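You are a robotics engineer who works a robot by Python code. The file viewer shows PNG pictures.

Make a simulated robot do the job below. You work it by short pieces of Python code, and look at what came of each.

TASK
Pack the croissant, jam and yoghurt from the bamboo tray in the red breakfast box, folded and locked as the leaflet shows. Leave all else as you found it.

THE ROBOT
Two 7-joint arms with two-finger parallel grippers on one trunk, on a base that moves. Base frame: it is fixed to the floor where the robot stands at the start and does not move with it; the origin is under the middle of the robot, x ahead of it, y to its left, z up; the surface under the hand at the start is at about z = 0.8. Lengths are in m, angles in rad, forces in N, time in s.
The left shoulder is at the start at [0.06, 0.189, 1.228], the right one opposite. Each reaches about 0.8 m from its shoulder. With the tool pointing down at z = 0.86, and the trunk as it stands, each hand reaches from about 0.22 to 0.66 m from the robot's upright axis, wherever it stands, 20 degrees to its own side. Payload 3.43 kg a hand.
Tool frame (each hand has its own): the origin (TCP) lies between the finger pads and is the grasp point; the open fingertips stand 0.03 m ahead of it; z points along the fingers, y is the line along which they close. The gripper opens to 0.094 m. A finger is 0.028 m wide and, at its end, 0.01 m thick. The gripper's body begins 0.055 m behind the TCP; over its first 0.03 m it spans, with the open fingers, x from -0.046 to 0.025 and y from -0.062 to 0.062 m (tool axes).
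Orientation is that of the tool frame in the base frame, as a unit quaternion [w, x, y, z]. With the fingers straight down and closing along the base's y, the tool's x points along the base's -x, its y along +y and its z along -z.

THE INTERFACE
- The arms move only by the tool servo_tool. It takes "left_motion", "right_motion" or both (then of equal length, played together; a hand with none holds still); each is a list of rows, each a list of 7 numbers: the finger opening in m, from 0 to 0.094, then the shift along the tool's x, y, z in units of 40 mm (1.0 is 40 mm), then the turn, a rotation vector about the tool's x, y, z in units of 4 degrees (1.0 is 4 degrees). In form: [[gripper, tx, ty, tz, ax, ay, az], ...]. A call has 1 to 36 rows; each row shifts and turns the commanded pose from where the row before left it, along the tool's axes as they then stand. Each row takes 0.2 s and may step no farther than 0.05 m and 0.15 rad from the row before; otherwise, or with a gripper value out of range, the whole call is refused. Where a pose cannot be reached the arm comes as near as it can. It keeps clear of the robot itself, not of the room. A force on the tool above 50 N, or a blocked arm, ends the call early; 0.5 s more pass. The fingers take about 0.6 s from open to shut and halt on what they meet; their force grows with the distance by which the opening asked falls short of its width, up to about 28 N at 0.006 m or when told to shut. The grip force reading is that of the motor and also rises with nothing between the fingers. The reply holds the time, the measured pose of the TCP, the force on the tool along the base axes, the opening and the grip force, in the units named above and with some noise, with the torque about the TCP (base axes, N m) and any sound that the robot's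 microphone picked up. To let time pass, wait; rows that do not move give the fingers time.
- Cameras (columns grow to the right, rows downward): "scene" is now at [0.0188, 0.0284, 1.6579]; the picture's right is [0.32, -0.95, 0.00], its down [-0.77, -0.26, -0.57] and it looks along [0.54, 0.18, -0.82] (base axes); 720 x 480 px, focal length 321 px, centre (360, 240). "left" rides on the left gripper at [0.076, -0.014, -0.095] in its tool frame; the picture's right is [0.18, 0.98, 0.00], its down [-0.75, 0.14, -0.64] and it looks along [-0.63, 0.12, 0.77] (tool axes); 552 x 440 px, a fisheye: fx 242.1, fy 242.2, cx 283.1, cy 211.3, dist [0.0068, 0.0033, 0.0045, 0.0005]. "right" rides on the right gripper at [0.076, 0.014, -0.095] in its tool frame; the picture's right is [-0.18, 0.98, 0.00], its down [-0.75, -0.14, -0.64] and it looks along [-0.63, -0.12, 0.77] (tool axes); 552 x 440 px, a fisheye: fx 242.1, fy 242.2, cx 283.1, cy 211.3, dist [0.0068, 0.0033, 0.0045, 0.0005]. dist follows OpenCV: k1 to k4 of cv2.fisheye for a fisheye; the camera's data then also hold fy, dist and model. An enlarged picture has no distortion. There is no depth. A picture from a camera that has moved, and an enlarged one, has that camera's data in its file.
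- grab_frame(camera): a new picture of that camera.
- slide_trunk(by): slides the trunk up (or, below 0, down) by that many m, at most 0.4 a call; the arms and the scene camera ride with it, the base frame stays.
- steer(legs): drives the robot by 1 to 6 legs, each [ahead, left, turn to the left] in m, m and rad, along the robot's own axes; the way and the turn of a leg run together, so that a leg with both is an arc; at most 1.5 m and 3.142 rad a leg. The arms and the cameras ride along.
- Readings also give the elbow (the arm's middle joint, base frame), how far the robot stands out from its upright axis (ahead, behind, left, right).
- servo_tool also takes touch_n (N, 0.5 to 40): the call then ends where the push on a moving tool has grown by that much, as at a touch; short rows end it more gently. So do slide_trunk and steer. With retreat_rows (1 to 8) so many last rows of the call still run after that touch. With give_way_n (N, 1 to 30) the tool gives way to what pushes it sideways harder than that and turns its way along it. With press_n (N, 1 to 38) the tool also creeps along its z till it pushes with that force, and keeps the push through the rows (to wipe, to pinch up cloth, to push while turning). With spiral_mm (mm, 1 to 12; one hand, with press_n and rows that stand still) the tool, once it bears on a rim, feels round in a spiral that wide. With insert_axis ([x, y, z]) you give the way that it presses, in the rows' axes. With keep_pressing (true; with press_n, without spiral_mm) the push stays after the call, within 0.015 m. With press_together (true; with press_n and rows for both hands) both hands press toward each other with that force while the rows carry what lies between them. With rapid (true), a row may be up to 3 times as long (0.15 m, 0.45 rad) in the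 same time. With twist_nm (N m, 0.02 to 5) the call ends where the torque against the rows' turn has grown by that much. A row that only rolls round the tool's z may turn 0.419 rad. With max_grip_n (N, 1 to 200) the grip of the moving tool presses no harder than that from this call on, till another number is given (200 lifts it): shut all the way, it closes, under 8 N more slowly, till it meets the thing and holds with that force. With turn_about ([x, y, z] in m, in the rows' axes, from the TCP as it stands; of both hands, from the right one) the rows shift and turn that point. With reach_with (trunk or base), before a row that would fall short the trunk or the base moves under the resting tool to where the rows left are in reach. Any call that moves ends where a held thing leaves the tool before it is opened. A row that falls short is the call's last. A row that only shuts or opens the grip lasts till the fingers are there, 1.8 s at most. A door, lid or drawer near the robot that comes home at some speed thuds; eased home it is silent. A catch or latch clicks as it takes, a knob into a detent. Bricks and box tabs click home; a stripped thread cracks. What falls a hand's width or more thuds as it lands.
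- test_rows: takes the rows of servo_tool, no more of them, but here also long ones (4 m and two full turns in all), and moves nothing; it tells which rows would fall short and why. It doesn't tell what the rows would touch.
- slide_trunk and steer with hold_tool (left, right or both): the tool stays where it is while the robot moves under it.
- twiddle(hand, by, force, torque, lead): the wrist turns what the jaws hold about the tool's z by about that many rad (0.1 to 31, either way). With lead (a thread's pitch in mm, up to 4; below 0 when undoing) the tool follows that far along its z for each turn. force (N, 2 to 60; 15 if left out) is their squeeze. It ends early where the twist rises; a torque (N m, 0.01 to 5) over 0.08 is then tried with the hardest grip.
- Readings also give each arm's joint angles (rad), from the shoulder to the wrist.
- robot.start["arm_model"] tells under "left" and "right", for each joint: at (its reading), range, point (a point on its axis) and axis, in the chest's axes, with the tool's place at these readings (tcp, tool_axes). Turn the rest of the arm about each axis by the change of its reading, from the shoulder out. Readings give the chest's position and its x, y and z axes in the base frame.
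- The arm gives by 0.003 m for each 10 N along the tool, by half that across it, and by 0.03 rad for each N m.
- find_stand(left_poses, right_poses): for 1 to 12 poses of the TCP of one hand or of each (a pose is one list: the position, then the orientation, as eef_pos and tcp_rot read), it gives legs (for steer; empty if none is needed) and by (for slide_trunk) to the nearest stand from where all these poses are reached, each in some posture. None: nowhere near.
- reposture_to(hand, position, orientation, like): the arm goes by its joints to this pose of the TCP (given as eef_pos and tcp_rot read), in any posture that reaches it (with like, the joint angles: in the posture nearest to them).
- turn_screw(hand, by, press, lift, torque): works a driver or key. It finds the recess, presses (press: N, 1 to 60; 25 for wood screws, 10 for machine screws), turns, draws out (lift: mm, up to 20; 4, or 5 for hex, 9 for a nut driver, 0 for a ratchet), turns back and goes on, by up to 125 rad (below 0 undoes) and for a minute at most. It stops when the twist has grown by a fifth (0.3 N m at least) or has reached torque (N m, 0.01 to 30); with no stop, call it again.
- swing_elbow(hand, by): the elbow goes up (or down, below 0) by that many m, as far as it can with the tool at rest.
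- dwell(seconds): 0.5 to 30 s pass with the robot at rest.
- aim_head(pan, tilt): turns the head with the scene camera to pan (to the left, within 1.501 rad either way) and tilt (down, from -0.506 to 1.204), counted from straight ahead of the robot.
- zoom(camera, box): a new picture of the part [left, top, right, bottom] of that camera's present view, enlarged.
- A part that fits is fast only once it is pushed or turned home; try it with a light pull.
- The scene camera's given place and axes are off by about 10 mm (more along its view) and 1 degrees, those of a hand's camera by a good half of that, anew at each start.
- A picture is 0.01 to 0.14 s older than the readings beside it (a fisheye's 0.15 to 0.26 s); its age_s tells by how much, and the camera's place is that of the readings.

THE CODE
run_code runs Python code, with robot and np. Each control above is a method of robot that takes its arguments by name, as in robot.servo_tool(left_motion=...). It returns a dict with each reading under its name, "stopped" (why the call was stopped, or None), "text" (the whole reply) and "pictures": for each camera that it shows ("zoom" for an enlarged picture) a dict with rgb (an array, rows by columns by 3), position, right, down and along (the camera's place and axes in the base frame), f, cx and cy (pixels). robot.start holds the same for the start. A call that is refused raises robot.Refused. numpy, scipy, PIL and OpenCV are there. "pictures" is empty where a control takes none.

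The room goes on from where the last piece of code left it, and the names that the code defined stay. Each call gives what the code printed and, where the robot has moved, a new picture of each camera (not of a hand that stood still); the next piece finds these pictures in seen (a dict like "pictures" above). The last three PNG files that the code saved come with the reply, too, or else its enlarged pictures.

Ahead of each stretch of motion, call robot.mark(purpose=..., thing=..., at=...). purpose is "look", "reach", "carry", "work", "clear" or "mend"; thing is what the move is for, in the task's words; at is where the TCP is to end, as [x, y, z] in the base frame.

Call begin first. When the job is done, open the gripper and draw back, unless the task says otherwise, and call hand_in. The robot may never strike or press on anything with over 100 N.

Request:
begin()

```text
The code runs in /workdir/runs/start0.
t: 0.0
left_eef_pos: [0.2235, 0.5077, 1.0382]
left_tcp_rot: [-0.001, 0.0, 1.0, -0.002]
left_contact_force: [0.6, 0.4, 0.1]
left_moment: [0.01, 0.0, 0.01]
left_width: 0.0939
left_grip_force: 0.1
left_joint angles: [1.098, 0.267, 0.609, 1.716, 0.0, 0.548, -1.098]
left_elbow: [0.1469, 0.355, 1.456]
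right_eef_pos: [0.4767, -0.0274, 1.0298]
right_tcp_rot: [0.0, 0.0, 1.0, 0.0]
right_contact_force: [-0.2, -0.2, 0.2]
right_moment: [0.0, 0.01, 0.02]
right_width: 0.094
right_grip_force: 0.2
right_joint angles: [-0.37, 0.682, 0.227, 1.543, 0.0, 0.688, 0.37]
right_elbow: [0.2905, -0.1014, 1.4186]
trunk travel left (down, up): [-0.8, 0.19]
robot x, y, heading: [0.0019, -0.0017, -0.002]
stands out: [0.529, 0.23, 0.57, 0.272]
chest position: [0.0019, 0.0012, 1.2273]
chest axes: [[1.0, 0.0, -0.0013], [0.0, 1.0, -0.0014], [0.0013, 0.0014, 1.0]]
head pan, tilt: [0.326, 0.956]
at 0 s; pictures: scene, right, left
```

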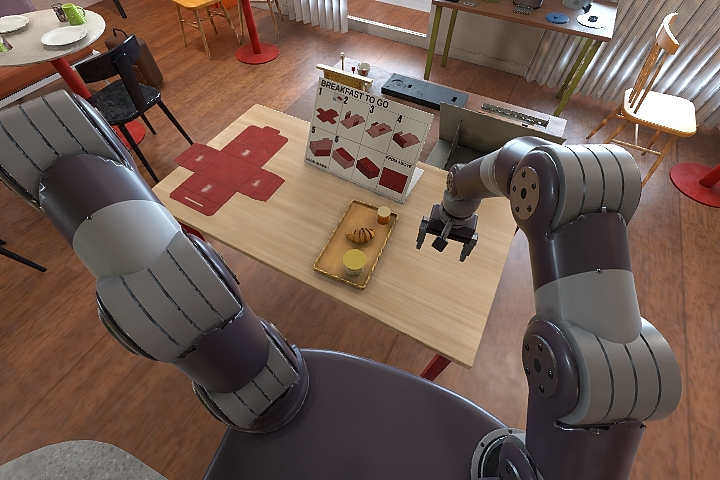

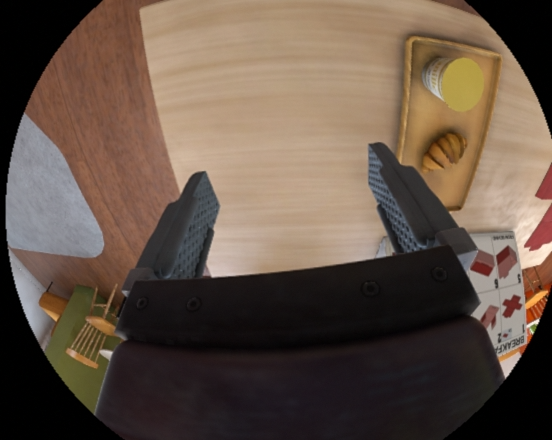

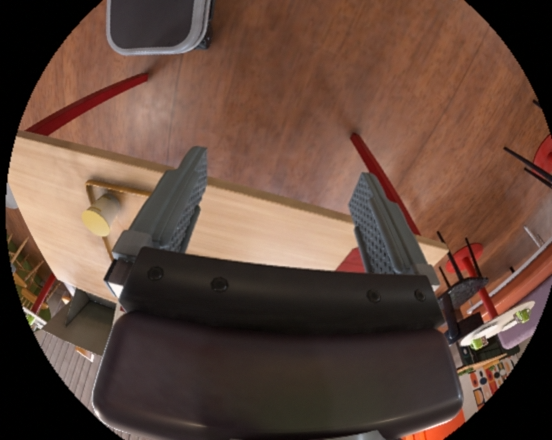

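```python
from PIL import Image
import cv2
def save(p,name):
    Image.fromarray(np.asarray(p['rgb']).astype(np.uint8)).save(name)
z1=robot.zoom(camera='scene',box=[295,70,445,210])['pictures']['zoom']
z2=robot.zoom(camera='scene',box=[160,110,300,225])['pictures']['zoom']
z3=robot.zoom(camera='scene',box=[300,190,410,295])['pictures']['zoom']
save(z1,'z1.png');save(z2,'z2.png');save(z3,'z3.png')
print(z1['rgb'].shape, {k:v for k,v in z1.items() if k!='rgb'})
print(robot.start.keys())
print(robot.start['arm_model'])
```

```text
(480, 720, 3) {'position': array([0.0188, 0.0284, 1.6579]), 'right': array([ 3.206e-01, -9.472e-01,  9.000e-04]), 'down': array([-0.7749, -0.2628, -0.5749]), 'along': array([ 0.5448,  0.1836, -0.8182]), 'f': 1100.6, 'cx': 325.7, 'cy': 582.9, 'age_s': 0.032}
dict_keys(['stopped', 'text', 't', 'left_eef_pos', 'left_tcp_rot', 'left_contact_force', 'left_moment', 'left_width', 'left_grip_force', 'left_joint angles', 'left_elbow', 'right_eef_pos', 'right_tcp_rot', 'right_contact_force', 'right_moment', 'right_width', 'right_grip_force', 'right_joint angles', 'right_elbow', 'trunk travel left (down, up)', 'robot x, y, heading', 'stands out', 'chest position', 'chest axes', 'head pan, tilt', 'pictures', 'arm_model'])
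{'left': {'at': [1.09799, 0.26756, 0.60982, 1.71636, 0.0, 0.54734, -1.09816], 'range': [[-2.25147, 2.25147], [-0.31416, 2.70526], [-0.45379, 1.65806], [0.03491, 2.56563], [-2.86234, 2.86234], [-2.00713, 0.95993], [-3.00197, 3.00197]], 'point': [[0.0586, 0.1872, -0.0993], [0.0584, 0.1871, 0.0007], [0.0773, 0.2242, 0.1539], [0.143, 0.3526, 0.229], [0.177, 0.4191, 0.1733], [0.2209, 0.5046, 0.0165], [0.221, 0.5048, -0.0535]], 'axis': [[-0.0013, -0.0014, 1.0], [-0.8903, 0.4554, -0.0005], [-0.8903, 0.4554, -0.0005], [-0.8903, 0.4554, -0.0005], [-0.2383, -0.4649, 0.8527], [-0.8903, 0.4554, -0.0005], [-0.0015, -0.0018, 1.0]], 'slides': [False, False, False, False, False, False, False], 'tcp': [0.2212, 0.505, -0.1885], 'tool_axes': [[-1.0, 0.0001, -0.0015], [0.0001, 1.0, 0.0018], [0.0015, 0.0018, -1.0]]}, 'right': {'at': [-0.36984, 0.68225, 0.22742, 1.54322, 0.00035, 0.68818, 0.36949], 'range': [[-2.25147, 2.25147], [-0.31416, 2.70526], [-0.45379, 1.65806], [0.03491, 2.56563], [-2.86234, 2.86234], [-2.00713, 0.95993], [-3.00197, 3.00197]], 'point': [[0.0586, -0.1904, -0.0998], [0.0584, -0.1906, 0.0002], [0.1516, -0.1546, 0.1236], [0.2882, -0.1017, 0.1939], [0.3645, -0.072, 0.1493], [0.4737, -0.0296, 0.0075], [0.4738, -0.0295, -0.0625]], 'axis': [[0.0013, 0.0014, -1.0], [-0.3614, 0.9324, 0.0009], [-0.3614, 0.9324, 0.0009], [-0.3614, 0.9324, 0.0009], [0.5936, 0.2308, -0.771], [-0.3612, 0.9325, 0.0011], [0.0017, 0.0018, -1.0]], 'slides': [False, False, False, False, False, False, False], 'tcp': [0.4741, -0.0292, -0.1975], 'tool_axes': [[-1.0, -0.0001, -0.0017], [-0.0001, 1.0, 0.0018], [0.0017, 0.0018, -1.0]]}}
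at 0 s; pictures: z1.png, z2.png, z3.png
```

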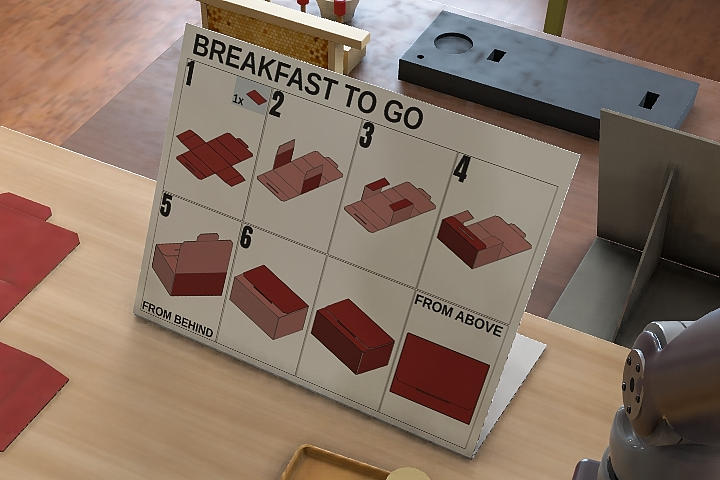

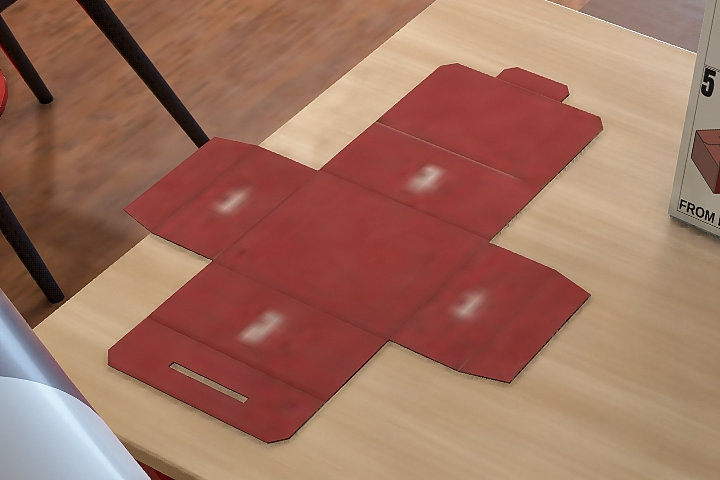

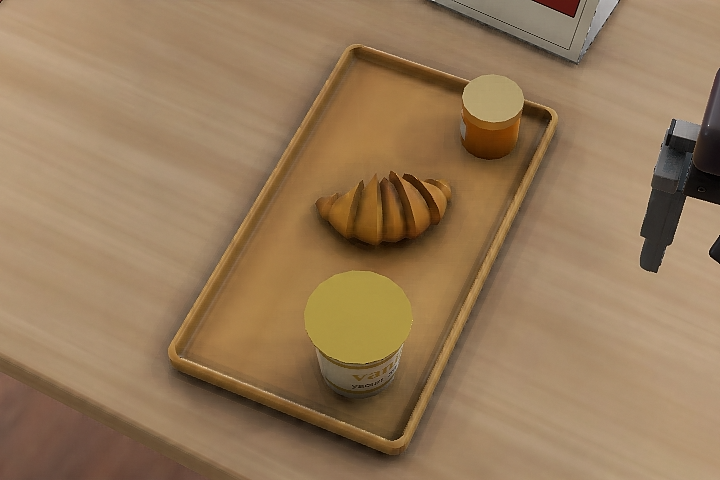

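```python
za=robot.zoom(camera='scene',box=[312,84,368,130])['pictures']['zoom']
zb=robot.zoom(camera='scene',box=[360,100,425,153])['pictures']['zoom']
zc=robot.zoom(camera='scene',box=[303,123,363,178])['pictures']['zoom']
save(za,'z1.png');save(zb,'z2.png');save(zc,'z3.png')
```

```text
at 0 s; pictures: z1.png, z2.png, z3.png
```

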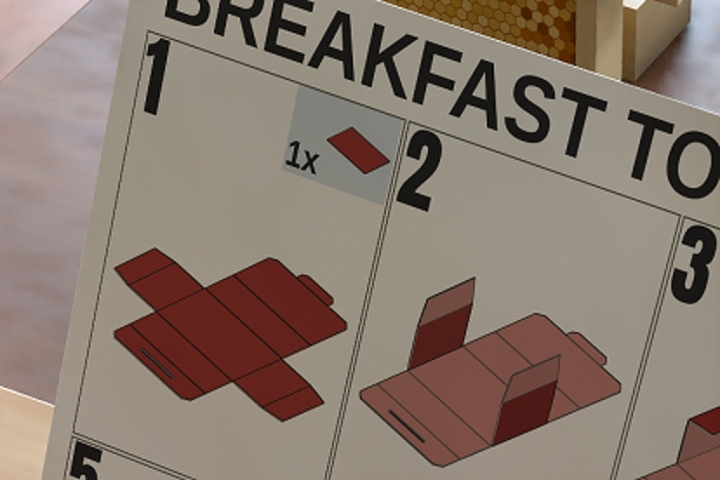

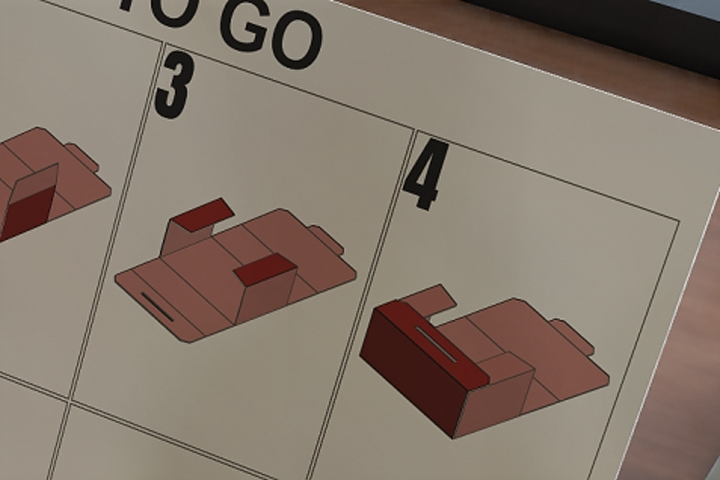

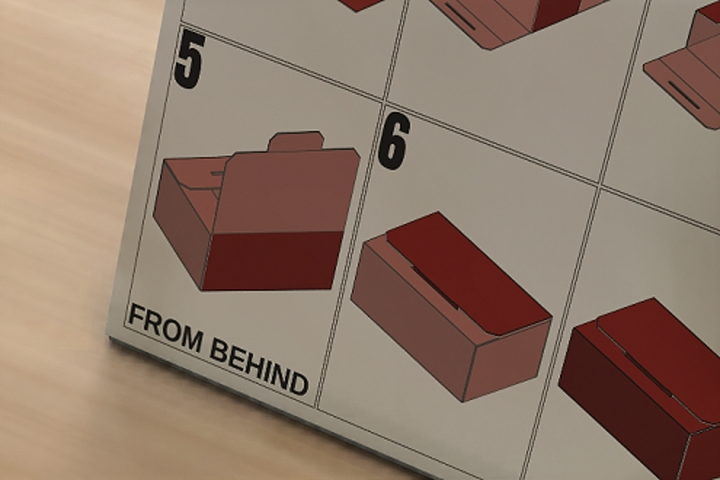

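```python
za=robot.zoom(camera='scene',box=[350,145,415,198])['pictures']['zoom']
zb=robot.zoom(camera='scene',box=[225,115,300,175])['pictures']['zoom']
zc=robot.zoom(camera='scene',box=[162,160,252,222])['pictures']['zoom']
save(za,'z1.png');save(zb,'z2.png');save(zc,'z3.png')
```

```text
at 0 s; pictures: z1.png, z2.png, z3.png
```

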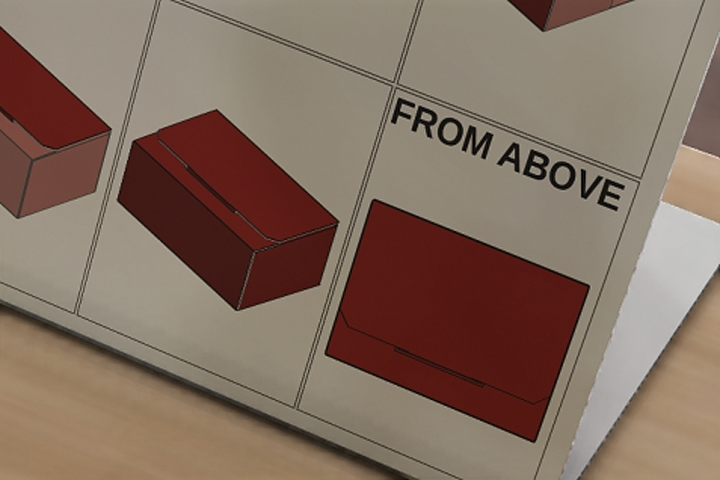

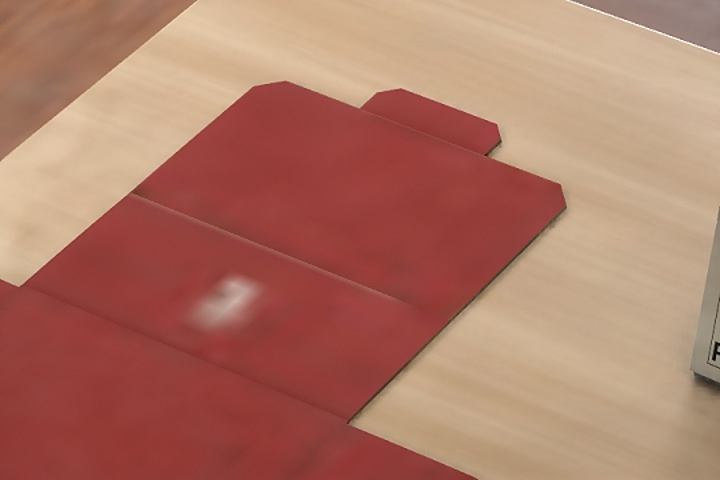

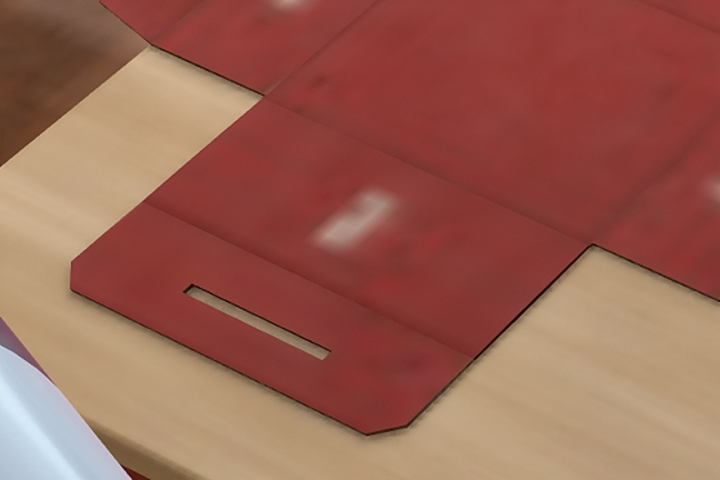

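```python
np.set_printoptions(precision=4,suppress=True)
def ray(p,u,v):
    if 'dist' in p and p.get('dist') is not None and np.any(np.array(p['dist'])!=0):
        K=np.array([[p['f'],0,p['cx']],[0,p.get('fy',p['f']),p['cy']],[0,0,1.]])
        x=(u-p['cx'])/p['f']; y=(v-p['cy'])/p.get('fy',p['f'])
        td=np.hypot(x,y); k=p['dist']; t=td
        for _ in range(20):
            t=td/(1+k[0]*t**2+k[1]*t**4+k[2]*t**6+k[3]*t**8)
        s=np.sin(t)/max(td,1e-9)
        d=np.array(p['right'])*x*s+np.array(p['down'])*y*s+np.array(p['along'])*np.cos(t)
    else:
        d=np.array(p['right'])*(u-p['cx'])/p['f']+np.array(p['down'])*(v-p['cy'])/p.get('fy',p['f'])+np.array(p['along'])
    return np.array(p['position']),d/np.linalg.norm(d)
def onz(p,u,v,z=0.8):
    o,d=ray(p,u,v); return o+d*(z-o[2])/d[2]
def proj(p,X):
    X=np.array(X)-np.array(p['position'])
    c=np.array([X@np.array(p['right']),X@np.array(p['down']),X@np.array(p['along'])])
    if 'dist' in p and p.get('dist') is not None and np.any(np.array(p['dist'])!=0):
        r=np.hypot(c[0],c[1]); t=np.arctan2(r,c[2]);k=p['dist']
        td=t*(1+k[0]*t**2+k[1]*t**4+k[2]*t**6+k[3]*t**8)
        return np.array([p['cx']+p['f']*td*c[0]/r,p['cy']+p.get('fy',p['f'])*td*c[1]/r])
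    return np.array([p['cx']+p['f']*c[0]/c[2],p['cy']+p.get('fy',p['f'])*c[1]/c[2]])
def tri(obs):
    A=np.zeros((3,3));b=np.zeros(3)
    for p,u,v in obs:
        o,d=ray(p,u,v);M=np.eye(3)-np.outer(d,d);A+=M;b+=M@o
    X=np.linalg.solve(A,b)
    return X,[round(float(np.linalg.norm(np.cross(X-ray(p,u,v)[0],ray(p,u,v)[1]))),4) for p,u,v in obs]
S0=robot.start['pictures']
pts={'bFL':(213,260),'bFR':(389,341),'bBR':(490,241),'bBL':(321,170),
'lipL':(148,318),'lipR':(326,401),'lipendL':(108,364),'lipendR':(268,443),'lipcL':(109,349),'lipcR':(289,439),
'slot1':(173,362),'slot2':(249,399),'slot3':(243,404),'slot4':(168,366),
'lidL':(377,122),'lidR':(543,191),'lidcL':(440,66),'lidendL':(458,63),'lidendR':(599,116),'lidcR':(603,129),
'tabL0':(496,77),'tabL1':(504,69),'tabL2':(518,67),'tabR2':(567,85),'tabR1':(569,94),'tabR0':(561,102),
'RwF':(459,371),'RwB':(557,270),'RfF':(510,383),'RfB':(591,295),
'LwF':(151,233),'LwB':(256,146),'LfF':(123,210),'LfB':(215,137)}
W={k:onz(z2,*v,0.802) for k,v in pts.items()}
c=(W['bFL']+W['bFR']+W['bBR']+W['bBL'])/4
ex=(W['bBL']+W['bBR']-W['bFL']-W['bFR']);ex/=np.linalg.norm(ex)
ey=(W['bBL']+W['bFL']-W['bBR']-W['bFR']);ey/=np.linalg.norm(ey)
print(c,ex,ey,np.degrees(np.arctan2(ex[1],ex[0])),np.degrees(np.arctan2(ey[1],ey[0])))
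for k in W: print(k,W[k],np.array([(W[k]-c)@ex,(W[k]-c)@ey]))
sc=S0['scene']
for k,v in {'tFL':(152,189),'tBL':(256,103),'tFR':(472,366),'tBR?':(519,222),'leafL':(304,162),'leafR':(403,203),'leafRb':(423,170)}.items(): print(k,onz(sc,*v))
for k,v in {'tray1':(168,360),'tray2':(400,455),'tray3':(560,112),'tray4':(352,42)}.items(): print(k,onz(z3,*v,0.812))
print({k:v for k,v in S0['right'].items() if k!='rgb'})
```

```text
[0.7373 0.8055 0.802 ] [ 0.9872 -0.1595 -0.    ] [0.1762 0.9844 0.    ] -9.177431136961516 79.85374423127048
bFL [0.6855 0.92   0.802 ] [-0.0694  0.1036]
bFR [0.6484 0.7138 0.802 ] [-0.0731 -0.106 ]
bBR [0.7895 0.6922 0.802 ] [ 0.0696 -0.1024]
bBL [0.8258 0.8961 0.802 ] [0.0729 0.1048]
lipL [0.6043 0.9302 0.802 ] [-0.1512  0.0993]
lipR [0.5708 0.7275 0.802 ] [-0.152  -0.1062]
lipendL [0.547  0.9284 0.802 ] [-0.2075  0.0874]
lipendR [0.5158 0.7474 0.802 ] [-0.2094 -0.0963]
lipcL [0.562  0.9389 0.802 ] [-0.1944  0.1004]
lipcR [0.525  0.7334 0.802 ] [-0.1981 -0.1084]
slot1 [0.5669 0.8769 0.802 ] [-0.1796  0.0402]
slot2 [0.5518 0.7902 0.802 ] [-0.1807 -0.0478]
slot3 [0.5454 0.7917 0.802 ] [-0.1872 -0.0474]
slot4 [0.5616 0.8781 0.802 ] [-0.185   0.0405]
lidL [0.9072 0.8837 0.802 ] [0.1552 0.1069]
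lidR [0.8677 0.6781 0.802 ] [ 0.149  -0.1025]
lidcL [1.0081 0.8705 0.802 ] [0.257  0.1116]
lidendL [1.0187 0.8553 0.802 ] [0.2698 0.0985]
lidendR [0.9872 0.6776 0.802 ] [ 0.2671 -0.082 ]
lidcR [0.97   0.6647 0.802 ] [ 0.2522 -0.0976]
tabL0 [1.0104 0.8063 0.802 ] [0.2694 0.0489]
tabL1 [1.025 0.805 0.802] [0.2841 0.0502]
tabL2 [1.0327 0.7929 0.802 ] [0.2936 0.0396]
tabR2 [1.022  0.7309 0.802 ] [ 0.2929 -0.0233]
tabR1 [1.0093 0.7222 0.802 ] [ 0.2818 -0.0341]
tabR0 [0.995 0.724 0.802] [ 0.2674 -0.0349]
RwF [0.6369 0.6384 0.802 ] [-0.0725 -0.1822]
RwB [0.775  0.6158 0.802 ] [ 0.0675 -0.1802]
RfF [0.6387 0.5904 0.802 ] [-0.0631 -0.2292]
RfB [0.756  0.5721 0.802 ] [ 0.0557 -0.2264]
LwF [0.6977 0.9963 0.802 ] [-0.0696  0.1808]
LwB [0.8364 0.9767 0.802 ] [0.0705 0.1859]
LfF [0.7159 1.0412 0.802 ] [-0.0587  0.2282]
LfB [0.8351 1.0232 0.802 ] [0.0619 0.2315]
tFL [0.5615 1.018  0.8   ]
tBL [1.1739 0.9305 0.8   ]
tFR [ 0.3086 -0.1772  0.8   ]
tBR? [ 0.8347 -0.2674  0.8   ]
leafL [0.8748 0.5501 0.8   ]
leafR [0.7914 0.1277 0.8   ]
leafRb [0.9808 0.0965 0.8   ]
tray1 [0.4355 0.319  0.812 ]
tray2 [0.4189 0.1515 0.812 ]
tray3 [0.7252 0.1272 0.812 ]
tray4 [0.7415 0.2974 0.812 ]
{'position': array([ 0.4013, -0.0127,  1.1233]), 'right': array([ 0.1835,  0.983 , -0.0003]), 'down': array([ 0.7539, -0.1405,  0.6417]), 'along': array([ 0.6308, -0.1181, -0.7669]), 'f': 242.1, 'cx': 283.1, 'cy': 211.3, 'fy': 242.2, 'dist': array([0.0068, 0.0033, 0.0045, 0.0005]), 'model': 'fisheye', 'age_s': 0.194}
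at 0 s; pictures: none, as the robot has not moved
```

```python
robot.mark(purpose="look",thing="room beside the table",at=list(robot.start['left_eef_pos']))
r=robot.aim_head(pan=1.35,tilt=0.956)
print(r['text'])
S1=robot.grab_frame(camera='scene')['pictures']['scene']
```

```text
t: 1.7
left_eef_pos: [0.224, 0.5075, 1.038]
left_tcp_rot: [-0.001, 0.0, 1.0, -0.002]
left_contact_force: [-1.0, 0.2, 0.1]
left_moment: [0.0, 0.0, -0.03]
left_width: 0.0939
left_grip_force: 0.1
left_joint angles: [1.096, 0.269, 0.609, 1.716, 0.0, 0.55, -1.096]
left_elbow: [0.1469, 0.355, 1.456]
right_eef_pos: [0.4771, -0.0276, 1.0299]
right_tcp_rot: [-0.001, 0.0, 1.0, 0.0]
right_contact_force: [0.4, -0.5, 0.0]
right_moment: [0.0, -0.01, 0.01]
right_width: 0.094
right_grip_force: 0.1
right_joint angles: [-0.37, 0.684, 0.227, 1.541, 0.0, 0.691, 0.37]
right_elbow: [0.2905, -0.1014, 1.4186]
trunk travel left (down, up): [-0.8, 0.19]
robot x, y, heading: [0.0019, -0.0017, -0.002]
stands out: [0.53, 0.23, 0.57, 0.272]
chest position: [0.0019, 0.0013, 1.2273]
chest axes: [[1.0, 0.0, -0.0013], [0.0, 1.0, -0.0014], [0.0013, 0.0014, 1.0]]
head pan, tilt: [1.349, 0.956]
at 2 s; pictures: scene
```

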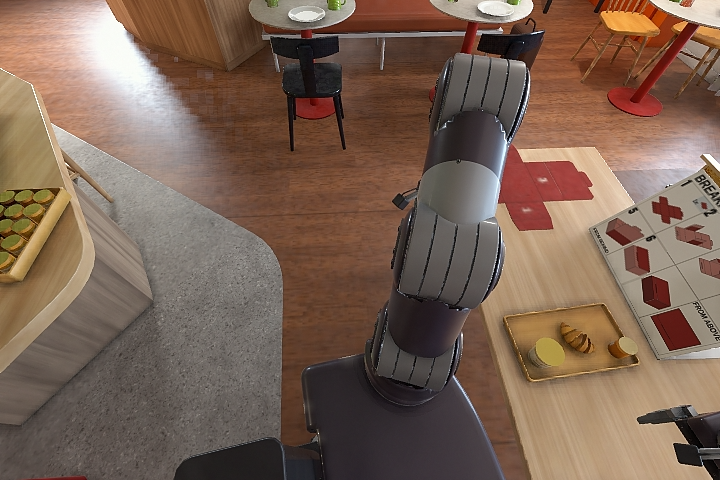

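```python
print({k:v for k,v in S1.items() if k!='rgb'})
for k,v in {'counter':(153,300),'chair1':(292,151),'chair2':(344,149),'ped':(315,120)}.items(): print(k,onz(S1,*v,0))
print('countertop',onz(S1,95,262,0.9),onz(S1,33,85,0.9))
for k,v in {'chairleg':(193,145),'chairleg2':(160,183)}.items(): print(k,onz(sc,*v,0))
ya=robot.zoom(camera='scene',box=[495,290,650,393])['pictures']['zoom']
yb=robot.zoom(camera='scene',box=[480,135,630,235])['pictures']['zoom']
save(ya,'z1.png');save(yb,'z2.png')
im=Image.fromarray(S0['right']['rgb']).crop((380,20,520,220)).resize((560,800),Image.BICUBIC);im.save('z3.png')
```

```text
{'position': array([-0.04  ,  0.0814,  1.6579]), 'right': array([ 0.9754, -0.2206, -0.0009]), 'down': array([-0.181 , -0.798 , -0.5749]), 'along': array([ 0.1261,  0.5609, -0.8182]), 'f': 321.0, 'cx': 360.0, 'cy': 240.0, 'age_s': 0.051}
counter [-1.0019  1.0743  0.    ]
chair1 [-0.1164  2.1679 -0.    ]
chair2 [0.2859 2.101  0.    ]
ped [0.1167 2.5281 0.    ]
countertop [-0.6517  0.6902  0.9   ] [-1.1356  1.7258  0.9   ]
chairleg [1.5714 1.9563 0.    ]
chairleg2 [1.1353 1.9263 0.    ]
at 2 s; pictures: z1.png, z2.png, z3.png
```

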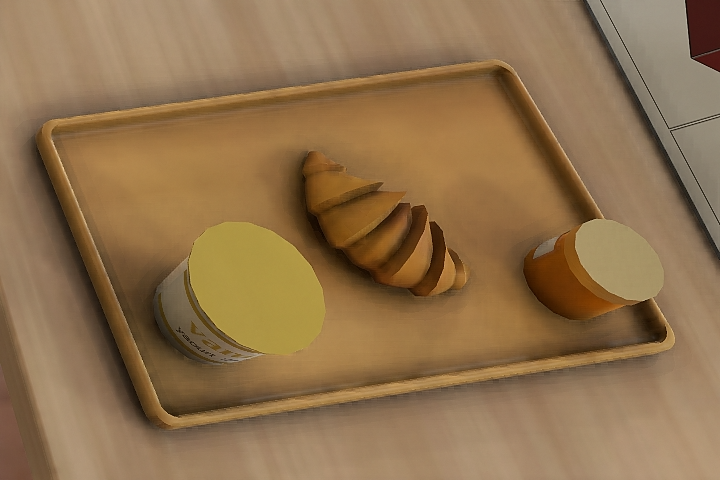

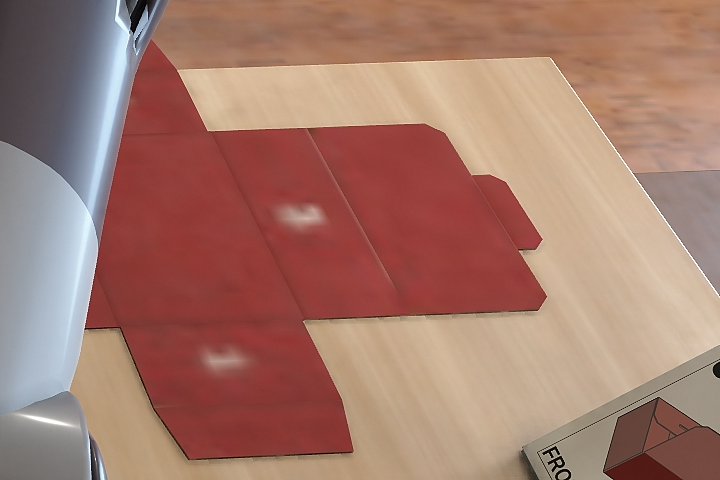

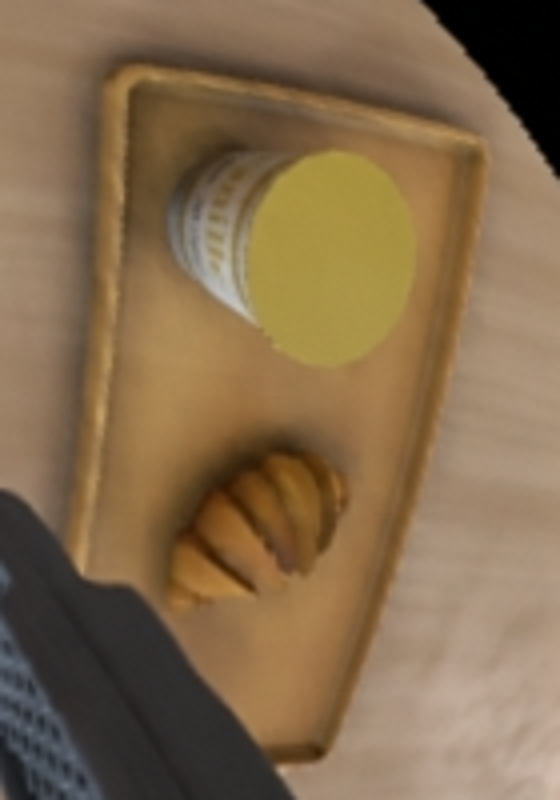

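```python
R0=S0['right']
def cr(u,v): return (380+u/4-0.5+0.125,20+v/4-0.5+0.125)
print('yog lid',tri([(z3,359,317),(ya,257,288),(R0,*cr(332,258))]))
print('yog lid R',onz(z3,305,317,0.865),onz(z3,413,317,0.865),onz(z3,359,270,0.865),onz(z3,359,364,0.865))
print('jam lid',tri([(z3,492.5,98),(ya,619,260)]))
print('jam lid R',onz(z3,462,98,0.85),onz(z3,523,98,0.85),onz(z3,492,75,0.85),onz(z3,492,122,0.85))
print('jam bot',onz(z3,490,158,0.803),onz(z3,461,135,0.803),onz(z3,519,140,0.803))
print('yog bot',onz(z3,360,398,0.803))
print('tray c1',tri([(z3,171,354),(ya,44,124),(R0,*cr(484,138))]))
print('tray c2',tri([(z3,399,447),(ya,164,422),(R0,*cr(116,70))]))
print('tray c4',tri([(z3,353,46),(ya,505,62),(R0,*cr(322,756))]))
print('cro tip L',tri([(z3,320,205),(ya,312,157),(R0,*cr(342,490))]))
print('cro tip R',tri([(z3,448,187),(ya,462,272),(R0,*cr(180,600))]))
for u,v in [(316,205),(453,187),(378,246),(392,171)]: print(onz(z3,u,v,0.818))
print('table corner FR',tri([(sc,472,366),(R0,139,9)]))
print('blank',tri([(z2,490,241),(yb,304,320)]),tri([(z2,510,383),(yb,189,459)]),tri([(z2,591,295),(yb,353,452)]))
```

```text
yog lid (array([0.4627, 0.1971, 0.8686]), [0.0106, 0.0056, 0.0061])
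yog lid R [0.4661 0.2311 0.865 ] [0.488  0.1663 0.865 ] [0.5107 0.2105 0.865 ] [0.4448 0.1875 0.865 ]
jam lid (array([0.7916, 0.1912, 0.7174]), [0.0079, 0.0079])
jam lid R [0.6835 0.1927 0.85  ] [0.6976 0.1512 0.85  ] [0.7114 0.1784 0.85  ] [0.6691 0.166  0.85  ]
jam bot [0.6736 0.1659 0.803 ] [0.6875 0.1924 0.803 ] [0.6968 0.1502 0.803 ]
yog bot [0.454  0.1908 0.803 ]
tray c1 (array([0.4241, 0.3161, 0.817 ]), [0.0124, 0.0062, 0.0089])
tray c2 (array([0.4114, 0.152 , 0.8131]), [0.011, 0.0067, 0.0074])
tray c4 (array([0.7264, 0.2969, 0.8081]), [0.0115, 0.0066, 0.0049])
cro tip L (array([0.5765, 0.2683, 0.8065]), [0.012, 0.0061, 0.0061])
cro tip R (array([0.6215, 0.1886, 0.8068]), [0.0118, 0.0072, 0.0047])
[0.5822 0.2682 0.818 ]
[0.6285 0.1811 0.818 ]
[0.563  0.2154 0.818 ]
[0.6281 0.2269 0.818 ]
table corner FR (array([ 0.3027, -0.1733,  0.8182]), [0.0005, 0.0005])
blank (array([0.8912, 0.7811, 0.6778]), [0.0081, 0.0081]) (array([0.7342, 0.6779, 0.6597]), [0.0069, 0.0069]) (array([0.861 , 0.6502, 0.669 ]), [0.0079, 0.0079])
at 2 s; pictures: none, as the robot has not moved
```

```python
from scipy.spatial.transform import Rotation as Rot
from scipy.optimize import least_squares
ga=robot.zoom(camera='scene',box=[380,170,440,220])['pictures']['zoom']
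gb=robot.zoom(camera='scene',box=[625,390,720,480])['pictures']['zoom']
save(ga,'z1.png');save(gb,'z2.png')
Image.fromarray(sc['rgb']).crop((400,150,520,275)).resize((720,750),Image.BICUBIC).save('z3.png')
def q2R(q): return Rot.from_quat([q[1],q[2],q[3],q[0]]).as_matrix()
def R2q(R):
    q=Rot.from_matrix(R).as_quat(); return [q[3],q[0],q[1],q[2]]
def rv(v): return Rot.from_rotvec(np.array(v,float)).as_matrix()
AM=robot.start['arm_model']
def fk(h,q,allp=False):
    m=AM[h];R=np.eye(3);t=np.zeros(3);P=[]
    for i in range(7):
        a=np.array(m['axis'][i]);a=a/np.linalg.norm(a);p=np.array(m['point'][i])
        P.append(R@p+t)
        Ri=rv(a*(q[i]-m['at'][i]));t=t+R@(p-Ri@p);R=R@Ri
    T=np.array(m['tool_axes']).T
    if allp: return R@np.array(m['tcp'])+t,R@T,np.array(P)
    return R@np.array(m['tcp'])+t,R@T
def ik(h,p,R,q0,w=0.003):
    rg=np.array(AM[h]['range']);q0=np.clip(q0,rg[:,0]+1e-3,rg[:,1]-1e-3)
    mid=rg.mean(1);hw=(rg[:,1]-rg[:,0])/2
    def f(q):
        pp,RR=fk(h,q)
        return np.r_[pp-p,0.2*Rot.from_matrix(RR@R.T).as_rotvec(),w*(q-q0),0.003*((q-mid)/hw)**3]
    s=least_squares(f,q0,bounds=(rg[:,0],rg[:,1]))
    return s.x,np.linalg.norm(s.fun[:6])
print(fk('left',r['left_joint angles']),fk('right',r['right_joint angles']))
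print('front edge',onz(z2,135,461),onz(z2,175,480),onz(sc,472,366),onz(sc,260,257),'left edge',onz(z2,36,328),onz(z2,147,238),onz(z2,262,143),onz(z2,435,0))
```

```text
(array([ 0.2217,  0.5043, -0.1887]), array([[-1.    , -0.0001,  0.0002],
       [-0.0001,  1.    , -0.0008],
       [-0.0002, -0.0008, -1.    ]])) (array([ 0.4742, -0.0291, -0.1977]), array([[-1.    , -0.    , -0.    ],
       [-0.    ,  1.    ,  0.0009],
       [ 0.    ,  0.0009, -1.    ]]))
front edge [0.4658 0.8409 0.8   ] [0.4597 0.7979 0.8   ] [ 0.3086 -0.1772  0.8   ] [0.427  0.4981 0.8   ] left edge [0.5637 1.018  0.8   ] [0.6923 0.9979 0.8   ] [0.8441 0.976  0.8   ] [1.1125 0.9374 0.8   ]
at 2 s; pictures: z1.png, z2.png, z3.png
```

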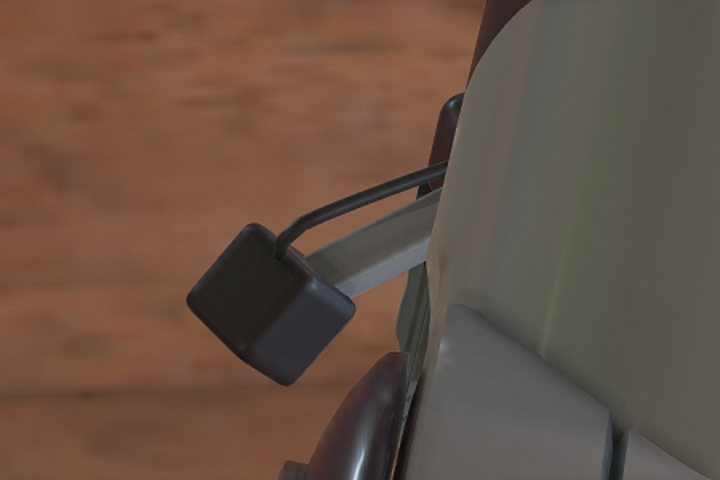

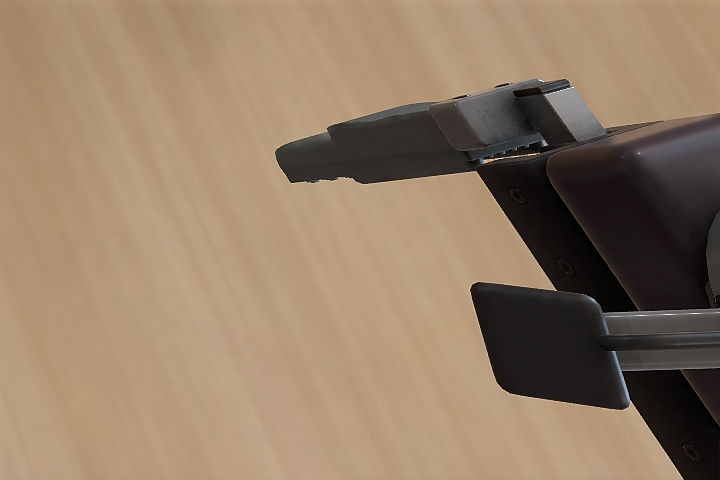

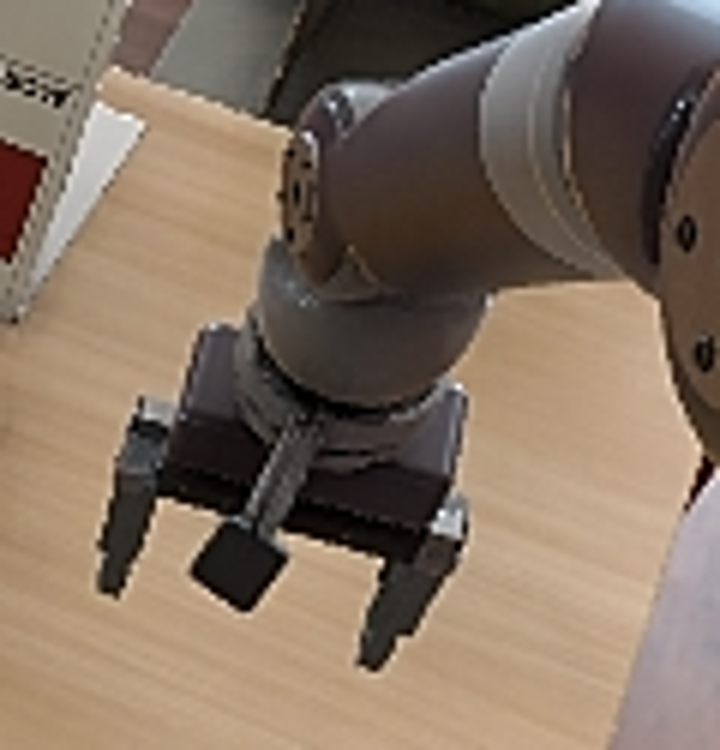

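```python
def sideR(sg,phi,psi):
    # box frame (u,v,z); sg=+1 left,-1 right; panel direction phi (deg), tool yawed psi toward the hinge; camera on the hinge side
    ph=np.radians(phi);ps=np.radians(psi)
    rad=np.array([0,sg*np.cos(ph),np.sin(ph)]);u=np.array([1.,0,0])
    z=u*np.cos(ps)-rad*np.sin(ps);x=-rad*np.cos(ps)-u*np.sin(ps)
    return np.c_[x,np.cross(z,x),z]
def sideP(sg,a,b,rr=0.027,uu=-0.068,Hw=0.104,Hh=0.078):
    a=np.radians(a);ph=a+np.radians(b)
    return np.array([uu,sg*(Hw+Hh*np.cos(a)+rr*np.cos(ph)),Hh*np.sin(a)+rr*np.sin(ph)])
def chain(h,poses,stand,q0,verbose=True):
    out=[];q=np.array(q0)
    u0,v0,th,dz=stand;Rs=rv([0,0,th])
    for p,R in poses:
        q,e=ik(h,Rs.T@(p-np.array([u0,v0,0]))+np.array([0,0,-1.2273-dz]),Rs.T@R,q)
        P=fk(h,q,True)[2]
        if verbose: print(h,np.round(q,2),round(e,4),'elbow',np.round(P[3],2),'wrist',np.round(P[5],2))
        out.append(q)
    return out
o0=np.array([0,0,0.8]);o1=np.array([-0.24,0,0.8])
Lp=[(o0+sideP(1,0,0,0.03,-0.03),sideR(1,0,48)),(o1+sideP(1,0,0,0.03,-0.06),sideR(1,0,48)),(o1+sideP(1,45,0),sideR(1,45,48)),(o1+sideP(1,90,0),sideR(1,90,48)),(o1+sideP(1,120,0),sideR(1,120,48))]+[(o1+sideP(1,90,b),sideR(1,90+b,0)) for b in (0,55,115)]
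Rp=[(o1+sideP(-1,a,0),sideR(-1,a,15)) for a in (0,45,90,120)]+[(o1+sideP(-1,90,b),sideR(-1,90+b,0)) for b in (0,55,115)]
for st in [(-0.78,0.0,0,-0.12),(-0.80,0.05,0,-0.2)]:
    print(st)
    chain('left',Lp,st,[0.3,1,0.4,1.2,1,-1,0]);chain('right',Rp,st,[0.3,1,0.4,1.2,0,-1,1.5])
```

```text
(-0.78, 0.0, 0, -0.12)
left [ 0.28  2.05 -0.21  0.35 -1.27 -1.05  2.47] 0.0476 elbow [ 0.33  0.27 -0.15] wrist [ 0.56  0.33 -0.27]
left [ 0.56  1.39  0.4   1.38 -1.4  -1.57  1.56] 0.0001 elbow [ 0.32  0.35 -0.04] wrist [ 0.34  0.36 -0.31]
left [ 0.34  0.7   0.52  1.94 -1.   -1.03  0.97] 0.0001 elbow [0.31 0.28 0.15] wrist [ 0.33  0.29 -0.13]
left [-0.29  0.51  0.37  2.14  0.33 -0.62 -0.06] 0.0003 elbow [0.27 0.12 0.21] wrist [ 0.33  0.1  -0.05]
left [-0.65  0.77  0.21  1.97  1.33 -0.81 -0.96] 0.0002 elbow [0.27 0.03 0.17] wrist [ 0.33 -0.02 -0.08]
left [-0.38  0.79  0.86  1.79  0.4  -1.84  0.11] 0.0002 elbow [0.31 0.09 0.07] wrist [ 0.27  0.1  -0.2 ]
left [-0.47  0.8   0.9   1.69  0.48 -1.79 -0.84] 0.0001 elbow [0.3  0.07 0.06] wrist [ 0.27  0.08 -0.21]
left [-0.48  0.88  0.94  1.57  0.49 -1.79 -1.89] 0.0001 elbow [0.3  0.06 0.03] wrist [ 0.27  0.08 -0.24]
right [ 0.32  1.1   1.    1.3  -0.6  -1.78  1.43] 0.0001 elbow [ 0.31 -0.27 -0.04] wrist [ 0.27 -0.26 -0.31]
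right [ 0.12  0.62  1.07  1.68 -0.3  -1.61  0.73] 0.0001 elbow [ 0.3  -0.22  0.08] wrist [ 0.27 -0.22 -0.2 ]
right [-0.38  0.49  0.97  1.83  0.37 -1.44  0.05] 0.0001 elbow [ 0.28 -0.1   0.12] wrist [ 0.27 -0.1  -0.15]
right [-0.65  0.65  0.86  1.71  0.78 -1.4  -0.49] 0.0001 elbow [ 0.26 -0.03  0.1 ] wrist [ 0.27 -0.03 -0.17]
right [-0.39  0.61  1.12  1.59  0.4  -1.74  0.07] 0.0001 elbow [ 0.28 -0.1   0.07] wrist [ 0.27 -0.1  -0.2 ]
right [-0.48  0.67  1.1   1.54  0.49 -1.72 -0.88] 0.0001 elbow [ 0.28 -0.08  0.06] wrist [ 0.27 -0.08 -0.21]
right [-0.49  0.79  1.09  1.46  0.5  -1.74 -1.92] 0.0001 elbow [ 0.28 -0.07  0.03] wrist [ 0.27 -0.08 -0.24]
(-0.8, 0.05, 0, -0.2)
left [ 0.2   1.93 -0.21  0.35 -1.28 -1.02  2.57] 0.0277 elbow [ 0.35  0.25 -0.11] wrist [ 0.6   0.3  -0.21]
left [ 0.4   1.09  0.46  1.61 -1.23 -1.58  1.55] 0.0001 elbow [0.34 0.3  0.04] wrist [ 0.36  0.31 -0.23]
left [ 0.16  0.45  0.46  2.04 -0.93 -0.9   1.16] 0.0001 elbow [0.27 0.22 0.21] wrist [ 0.35  0.24 -0.05]
left [-0.42  0.45  0.1   2.17  0.82 -0.38 -0.46] 0.0007 elbow [0.22 0.11 0.26] wrist [0.35 0.05 0.03]
left [-0.72  0.7   0.04  1.9   1.69 -0.81 -1.38] 0.0002 elbow [0.23 0.03 0.22] wrist [ 0.35 -0.07 -0.  ]
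left [-0.53  0.62  0.62  2.    0.53 -1.64  0.04] 0.0002 elbow [0.28 0.06 0.15] wrist [ 0.29  0.05 -0.12]
left [-0.6   0.67  0.61  1.94  0.6  -1.63 -0.92] 0.0 elbow [0.27 0.04 0.14] wrist [ 0.29  0.03 -0.13]
left [-0.6   0.77  0.61  1.88  0.61 -1.66 -1.94] 0.0001 elbow [0.28 0.03 0.11] wrist [ 0.29  0.03 -0.16]
right [ 0.48  0.85  0.88  1.56 -0.74 -1.68  1.47] 0.0001 elbow [ 0.3  -0.31  0.05] wrist [ 0.29 -0.31 -0.23]
right [ 0.31  0.41  0.89  1.89 -0.49 -1.43  0.78] 0.0001 elbow [ 0.27 -0.26  0.16] wrist [ 0.29 -0.27 -0.12]
right [-0.15  0.27  0.8   2.05  0.15 -1.29 -0.  ] 0.0001 elbow [ 0.25 -0.16  0.2 ] wrist [ 0.29 -0.15 -0.07]
right [-0.46  0.4   0.75  1.96  0.59 -1.32 -0.55] 0.0001 elbow [ 0.26 -0.09  0.18] wrist [ 0.29 -0.08 -0.09]
right [-0.16  0.37  0.98  1.88  0.16 -1.65  0.01] 0.0001 elbow [ 0.28 -0.16  0.15] wrist [ 0.29 -0.15 -0.12]
right [-0.25  0.4   1.    1.82  0.25 -1.65 -0.94] 0.0001 elbow [ 0.28 -0.14  0.14] wrist [ 0.29 -0.13 -0.13]
right [-0.26  0.49  1.05  1.73  0.26 -1.68 -1.98] 0.0001 elbow [ 0.28 -0.13  0.11] wrist [ 0.29 -0.13 -0.16]
at 2 s; pictures: none, as the robot has not moved
```

```python
L0=S0['left']
print('feet',onz(L0,147,77,0),onz(L0,355,134,0))
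for z in (0.05,0.2,0.3): print('base',z,onz(L0,205,45,z),onz(L0,110,45,z),onz(L0,160,55,z),onz(L0,212,10,z))
print('table edge from left cam',[onz(L0,*uv) for uv in [(20,131),(100,150),(160,165),(215,179),(280,196),(340,212),(446,243)]])
print('table edge from right cam',[onz(R0,*uv) for uv in [(139,9),(160,110),(178,180),(400,3),(470,11)]])
print('blank from right cam',[onz(R0,*uv) for uv in [(534,196),(524,246)]])
print('blank from left cam',[onz(L0,*uv) for uv in [(356,248),(336,270)]])
for nm,p,X,uv in [('ftL',sc,[0.4767,-0.0274+0.052,0.9998],(418.3,248.7)),('ftR',sc,[0.4767,-0.0274-0.052,0.9998],(462,260.8)),('ftL1',gb,[0.4771,-0.0276+0.052,0.9999],(283,165))]:
    print(nm,proj(p,X),uv)
Image.fromarray(L0['rgb']).resize((1104,880),Image.BICUBIC).save('z1.png')
Image.fromarray(R0['rgb']).resize((1104,880),Image.BICUBIC).save('z2.png')
Lp[0]=(o0+sideP(1,0,0,0.03,-0.055),sideR(1,0,48));Lp[1]=(o1+sideP(1,0,0,0.03,-0.055),sideR(1,0,48))
chain('left',Lp[:1],(-0.66,0.03,0,-0.16),[0.3,1,0.4,1.2,-1,-1,1.5])
st=(-0.90,0.03,0,-0.16)
chain('left',Lp[1:],st,[0.3,1,0.4,1.2,-1,-1,1.5]);_=chain('right',Rp,st,[0.3,1,0.4,1.2,0,-1,1.5])
```

```text
feet [ 0.3665 -0.1396  0.    ] [ 0.5107  0.932  -0.    ]
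base 0.05 [0.201  0.1674 0.05  ] [ 0.1898 -0.3266  0.05  ] [ 0.2513 -0.0441  0.05  ] [0.0438 0.1789 0.05  ]
base 0.2 [0.1937 0.2127 0.2   ] [ 0.1841 -0.2129  0.2   ] [0.237  0.0304 0.2   ] [0.0582 0.2226 0.2   ]
base 0.3 [0.1889 0.2429 0.3   ] [ 0.1802 -0.1371  0.3   ] [0.2275 0.0801 0.3   ] [0.0679 0.2517 0.3   ]
table edge from left cam [array([ 0.3071, -0.0485,  0.8   ]), array([0.3423, 0.1954, 0.8   ]), array([0.3607, 0.3223, 0.8   ]), array([0.3745, 0.4214, 0.8   ]), array([0.3897, 0.534 , 0.8   ]), array([0.4044, 0.6482, 0.8   ]), array([0.4472, 0.955 , 0.8   ])]
table edge from right cam [array([ 0.297 , -0.1834,  0.8   ]), array([ 0.4472, -0.2023,  0.8   ]), array([ 0.5679, -0.2229,  0.8   ]), array([0.36  , 0.1437, 0.8   ]), array([0.3597, 0.2579, 0.8   ])]
blank from right cam [array([0.7339, 0.5703, 0.8   ]), array([0.9534, 0.6757, 0.8   ])]
blank from left cam [array([0.4938, 0.7182, 0.8   ]), array([0.5758, 0.7012, 0.8   ])]
ftL [421.0868 249.9957] (418.3, 248.7)
ftR [463.772  261.6659] (462, 260.8)
ftL1 [350.1638 188.9473] (283, 165)
left [ 0.34  1.37  0.37  1.04 -1.21 -1.44  1.91] 0.0001 elbow [ 0.35  0.29 -0.03] wrist [ 0.47  0.33 -0.27]
left [ 0.34  1.37  0.37  1.04 -1.21 -1.44  1.91] 0.0001 elbow [ 0.35  0.29 -0.03] wrist [ 0.47  0.33 -0.27]
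left [ 0.17  0.71  0.47  1.56 -1.11 -0.79  1.41] 0.0001 elbow [0.32 0.23 0.15] wrist [ 0.45  0.26 -0.09]
left [-0.28  0.28  0.99  1.14 -1.45  0.18  1.66] 0.0003 elbow [0.26 0.13 0.17] wrist [ 0.46  0.07 -0.01]
left [-0.55  0.61  0.75  1.02 -1.33  0.75  1.38] 0.0001 elbow [0.27 0.05 0.13] wrist [ 0.45 -0.05 -0.04]
left [-0.33  0.28  1.66  0.63 -2.75  0.96  2.93] 0.0165 elbow [0.23 0.13 0.06] wrist [ 0.4   0.07 -0.14]
left [-0.38  0.37  1.66  0.53 -2.68  0.96  1.93] 0.0163 elbow [0.23 0.12 0.05] wrist [ 0.4   0.05 -0.16]
left [-0.39  0.5   1.66  0.4  -2.67  0.96  0.88] 0.0187 elbow [0.23 0.12 0.02] wrist [ 0.4   0.05 -0.18]
right [ 0.29  1.14  0.65  1.27 -0.56 -1.49  1.62] 0.0001 elbow [ 0.34 -0.28 -0.  ] wrist [ 0.39 -0.29 -0.27]
right [ 0.16  0.73  0.69  1.58 -0.36 -1.26  0.85] 0.0001 elbow [ 0.32 -0.23  0.11] wrist [ 0.39 -0.25 -0.16]
right [-0.17  0.62  0.62  1.7   0.18 -1.11 -0.04] 0.0001 elbow [ 0.31 -0.15  0.15] wrist [ 0.39 -0.13 -0.11]
right [-0.38  0.75  0.55  1.63  0.55 -1.16 -0.66] 0.0001 elbow [ 0.31 -0.09  0.13] wrist [ 0.39 -0.06 -0.13]
right [-0.17  0.75  0.69  1.59  0.17 -1.46 -0.02] 0.0001 elbow [ 0.32 -0.15  0.1 ] wrist [ 0.39 -0.13 -0.16]
right [-0.23  0.8   0.68  1.56  0.24 -1.47 -0.99] 0.0 elbow [ 0.33 -0.13  0.09] wrist [ 0.39 -0.11 -0.17]
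right [-0.24  0.89  0.68  1.49  0.24 -1.49 -2.03] 0.0001 elbow [ 0.33 -0.12  0.07] wrist [ 0.39 -0.11 -0.2 ]
at 2 s; pictures: z1.png, z2.png
```

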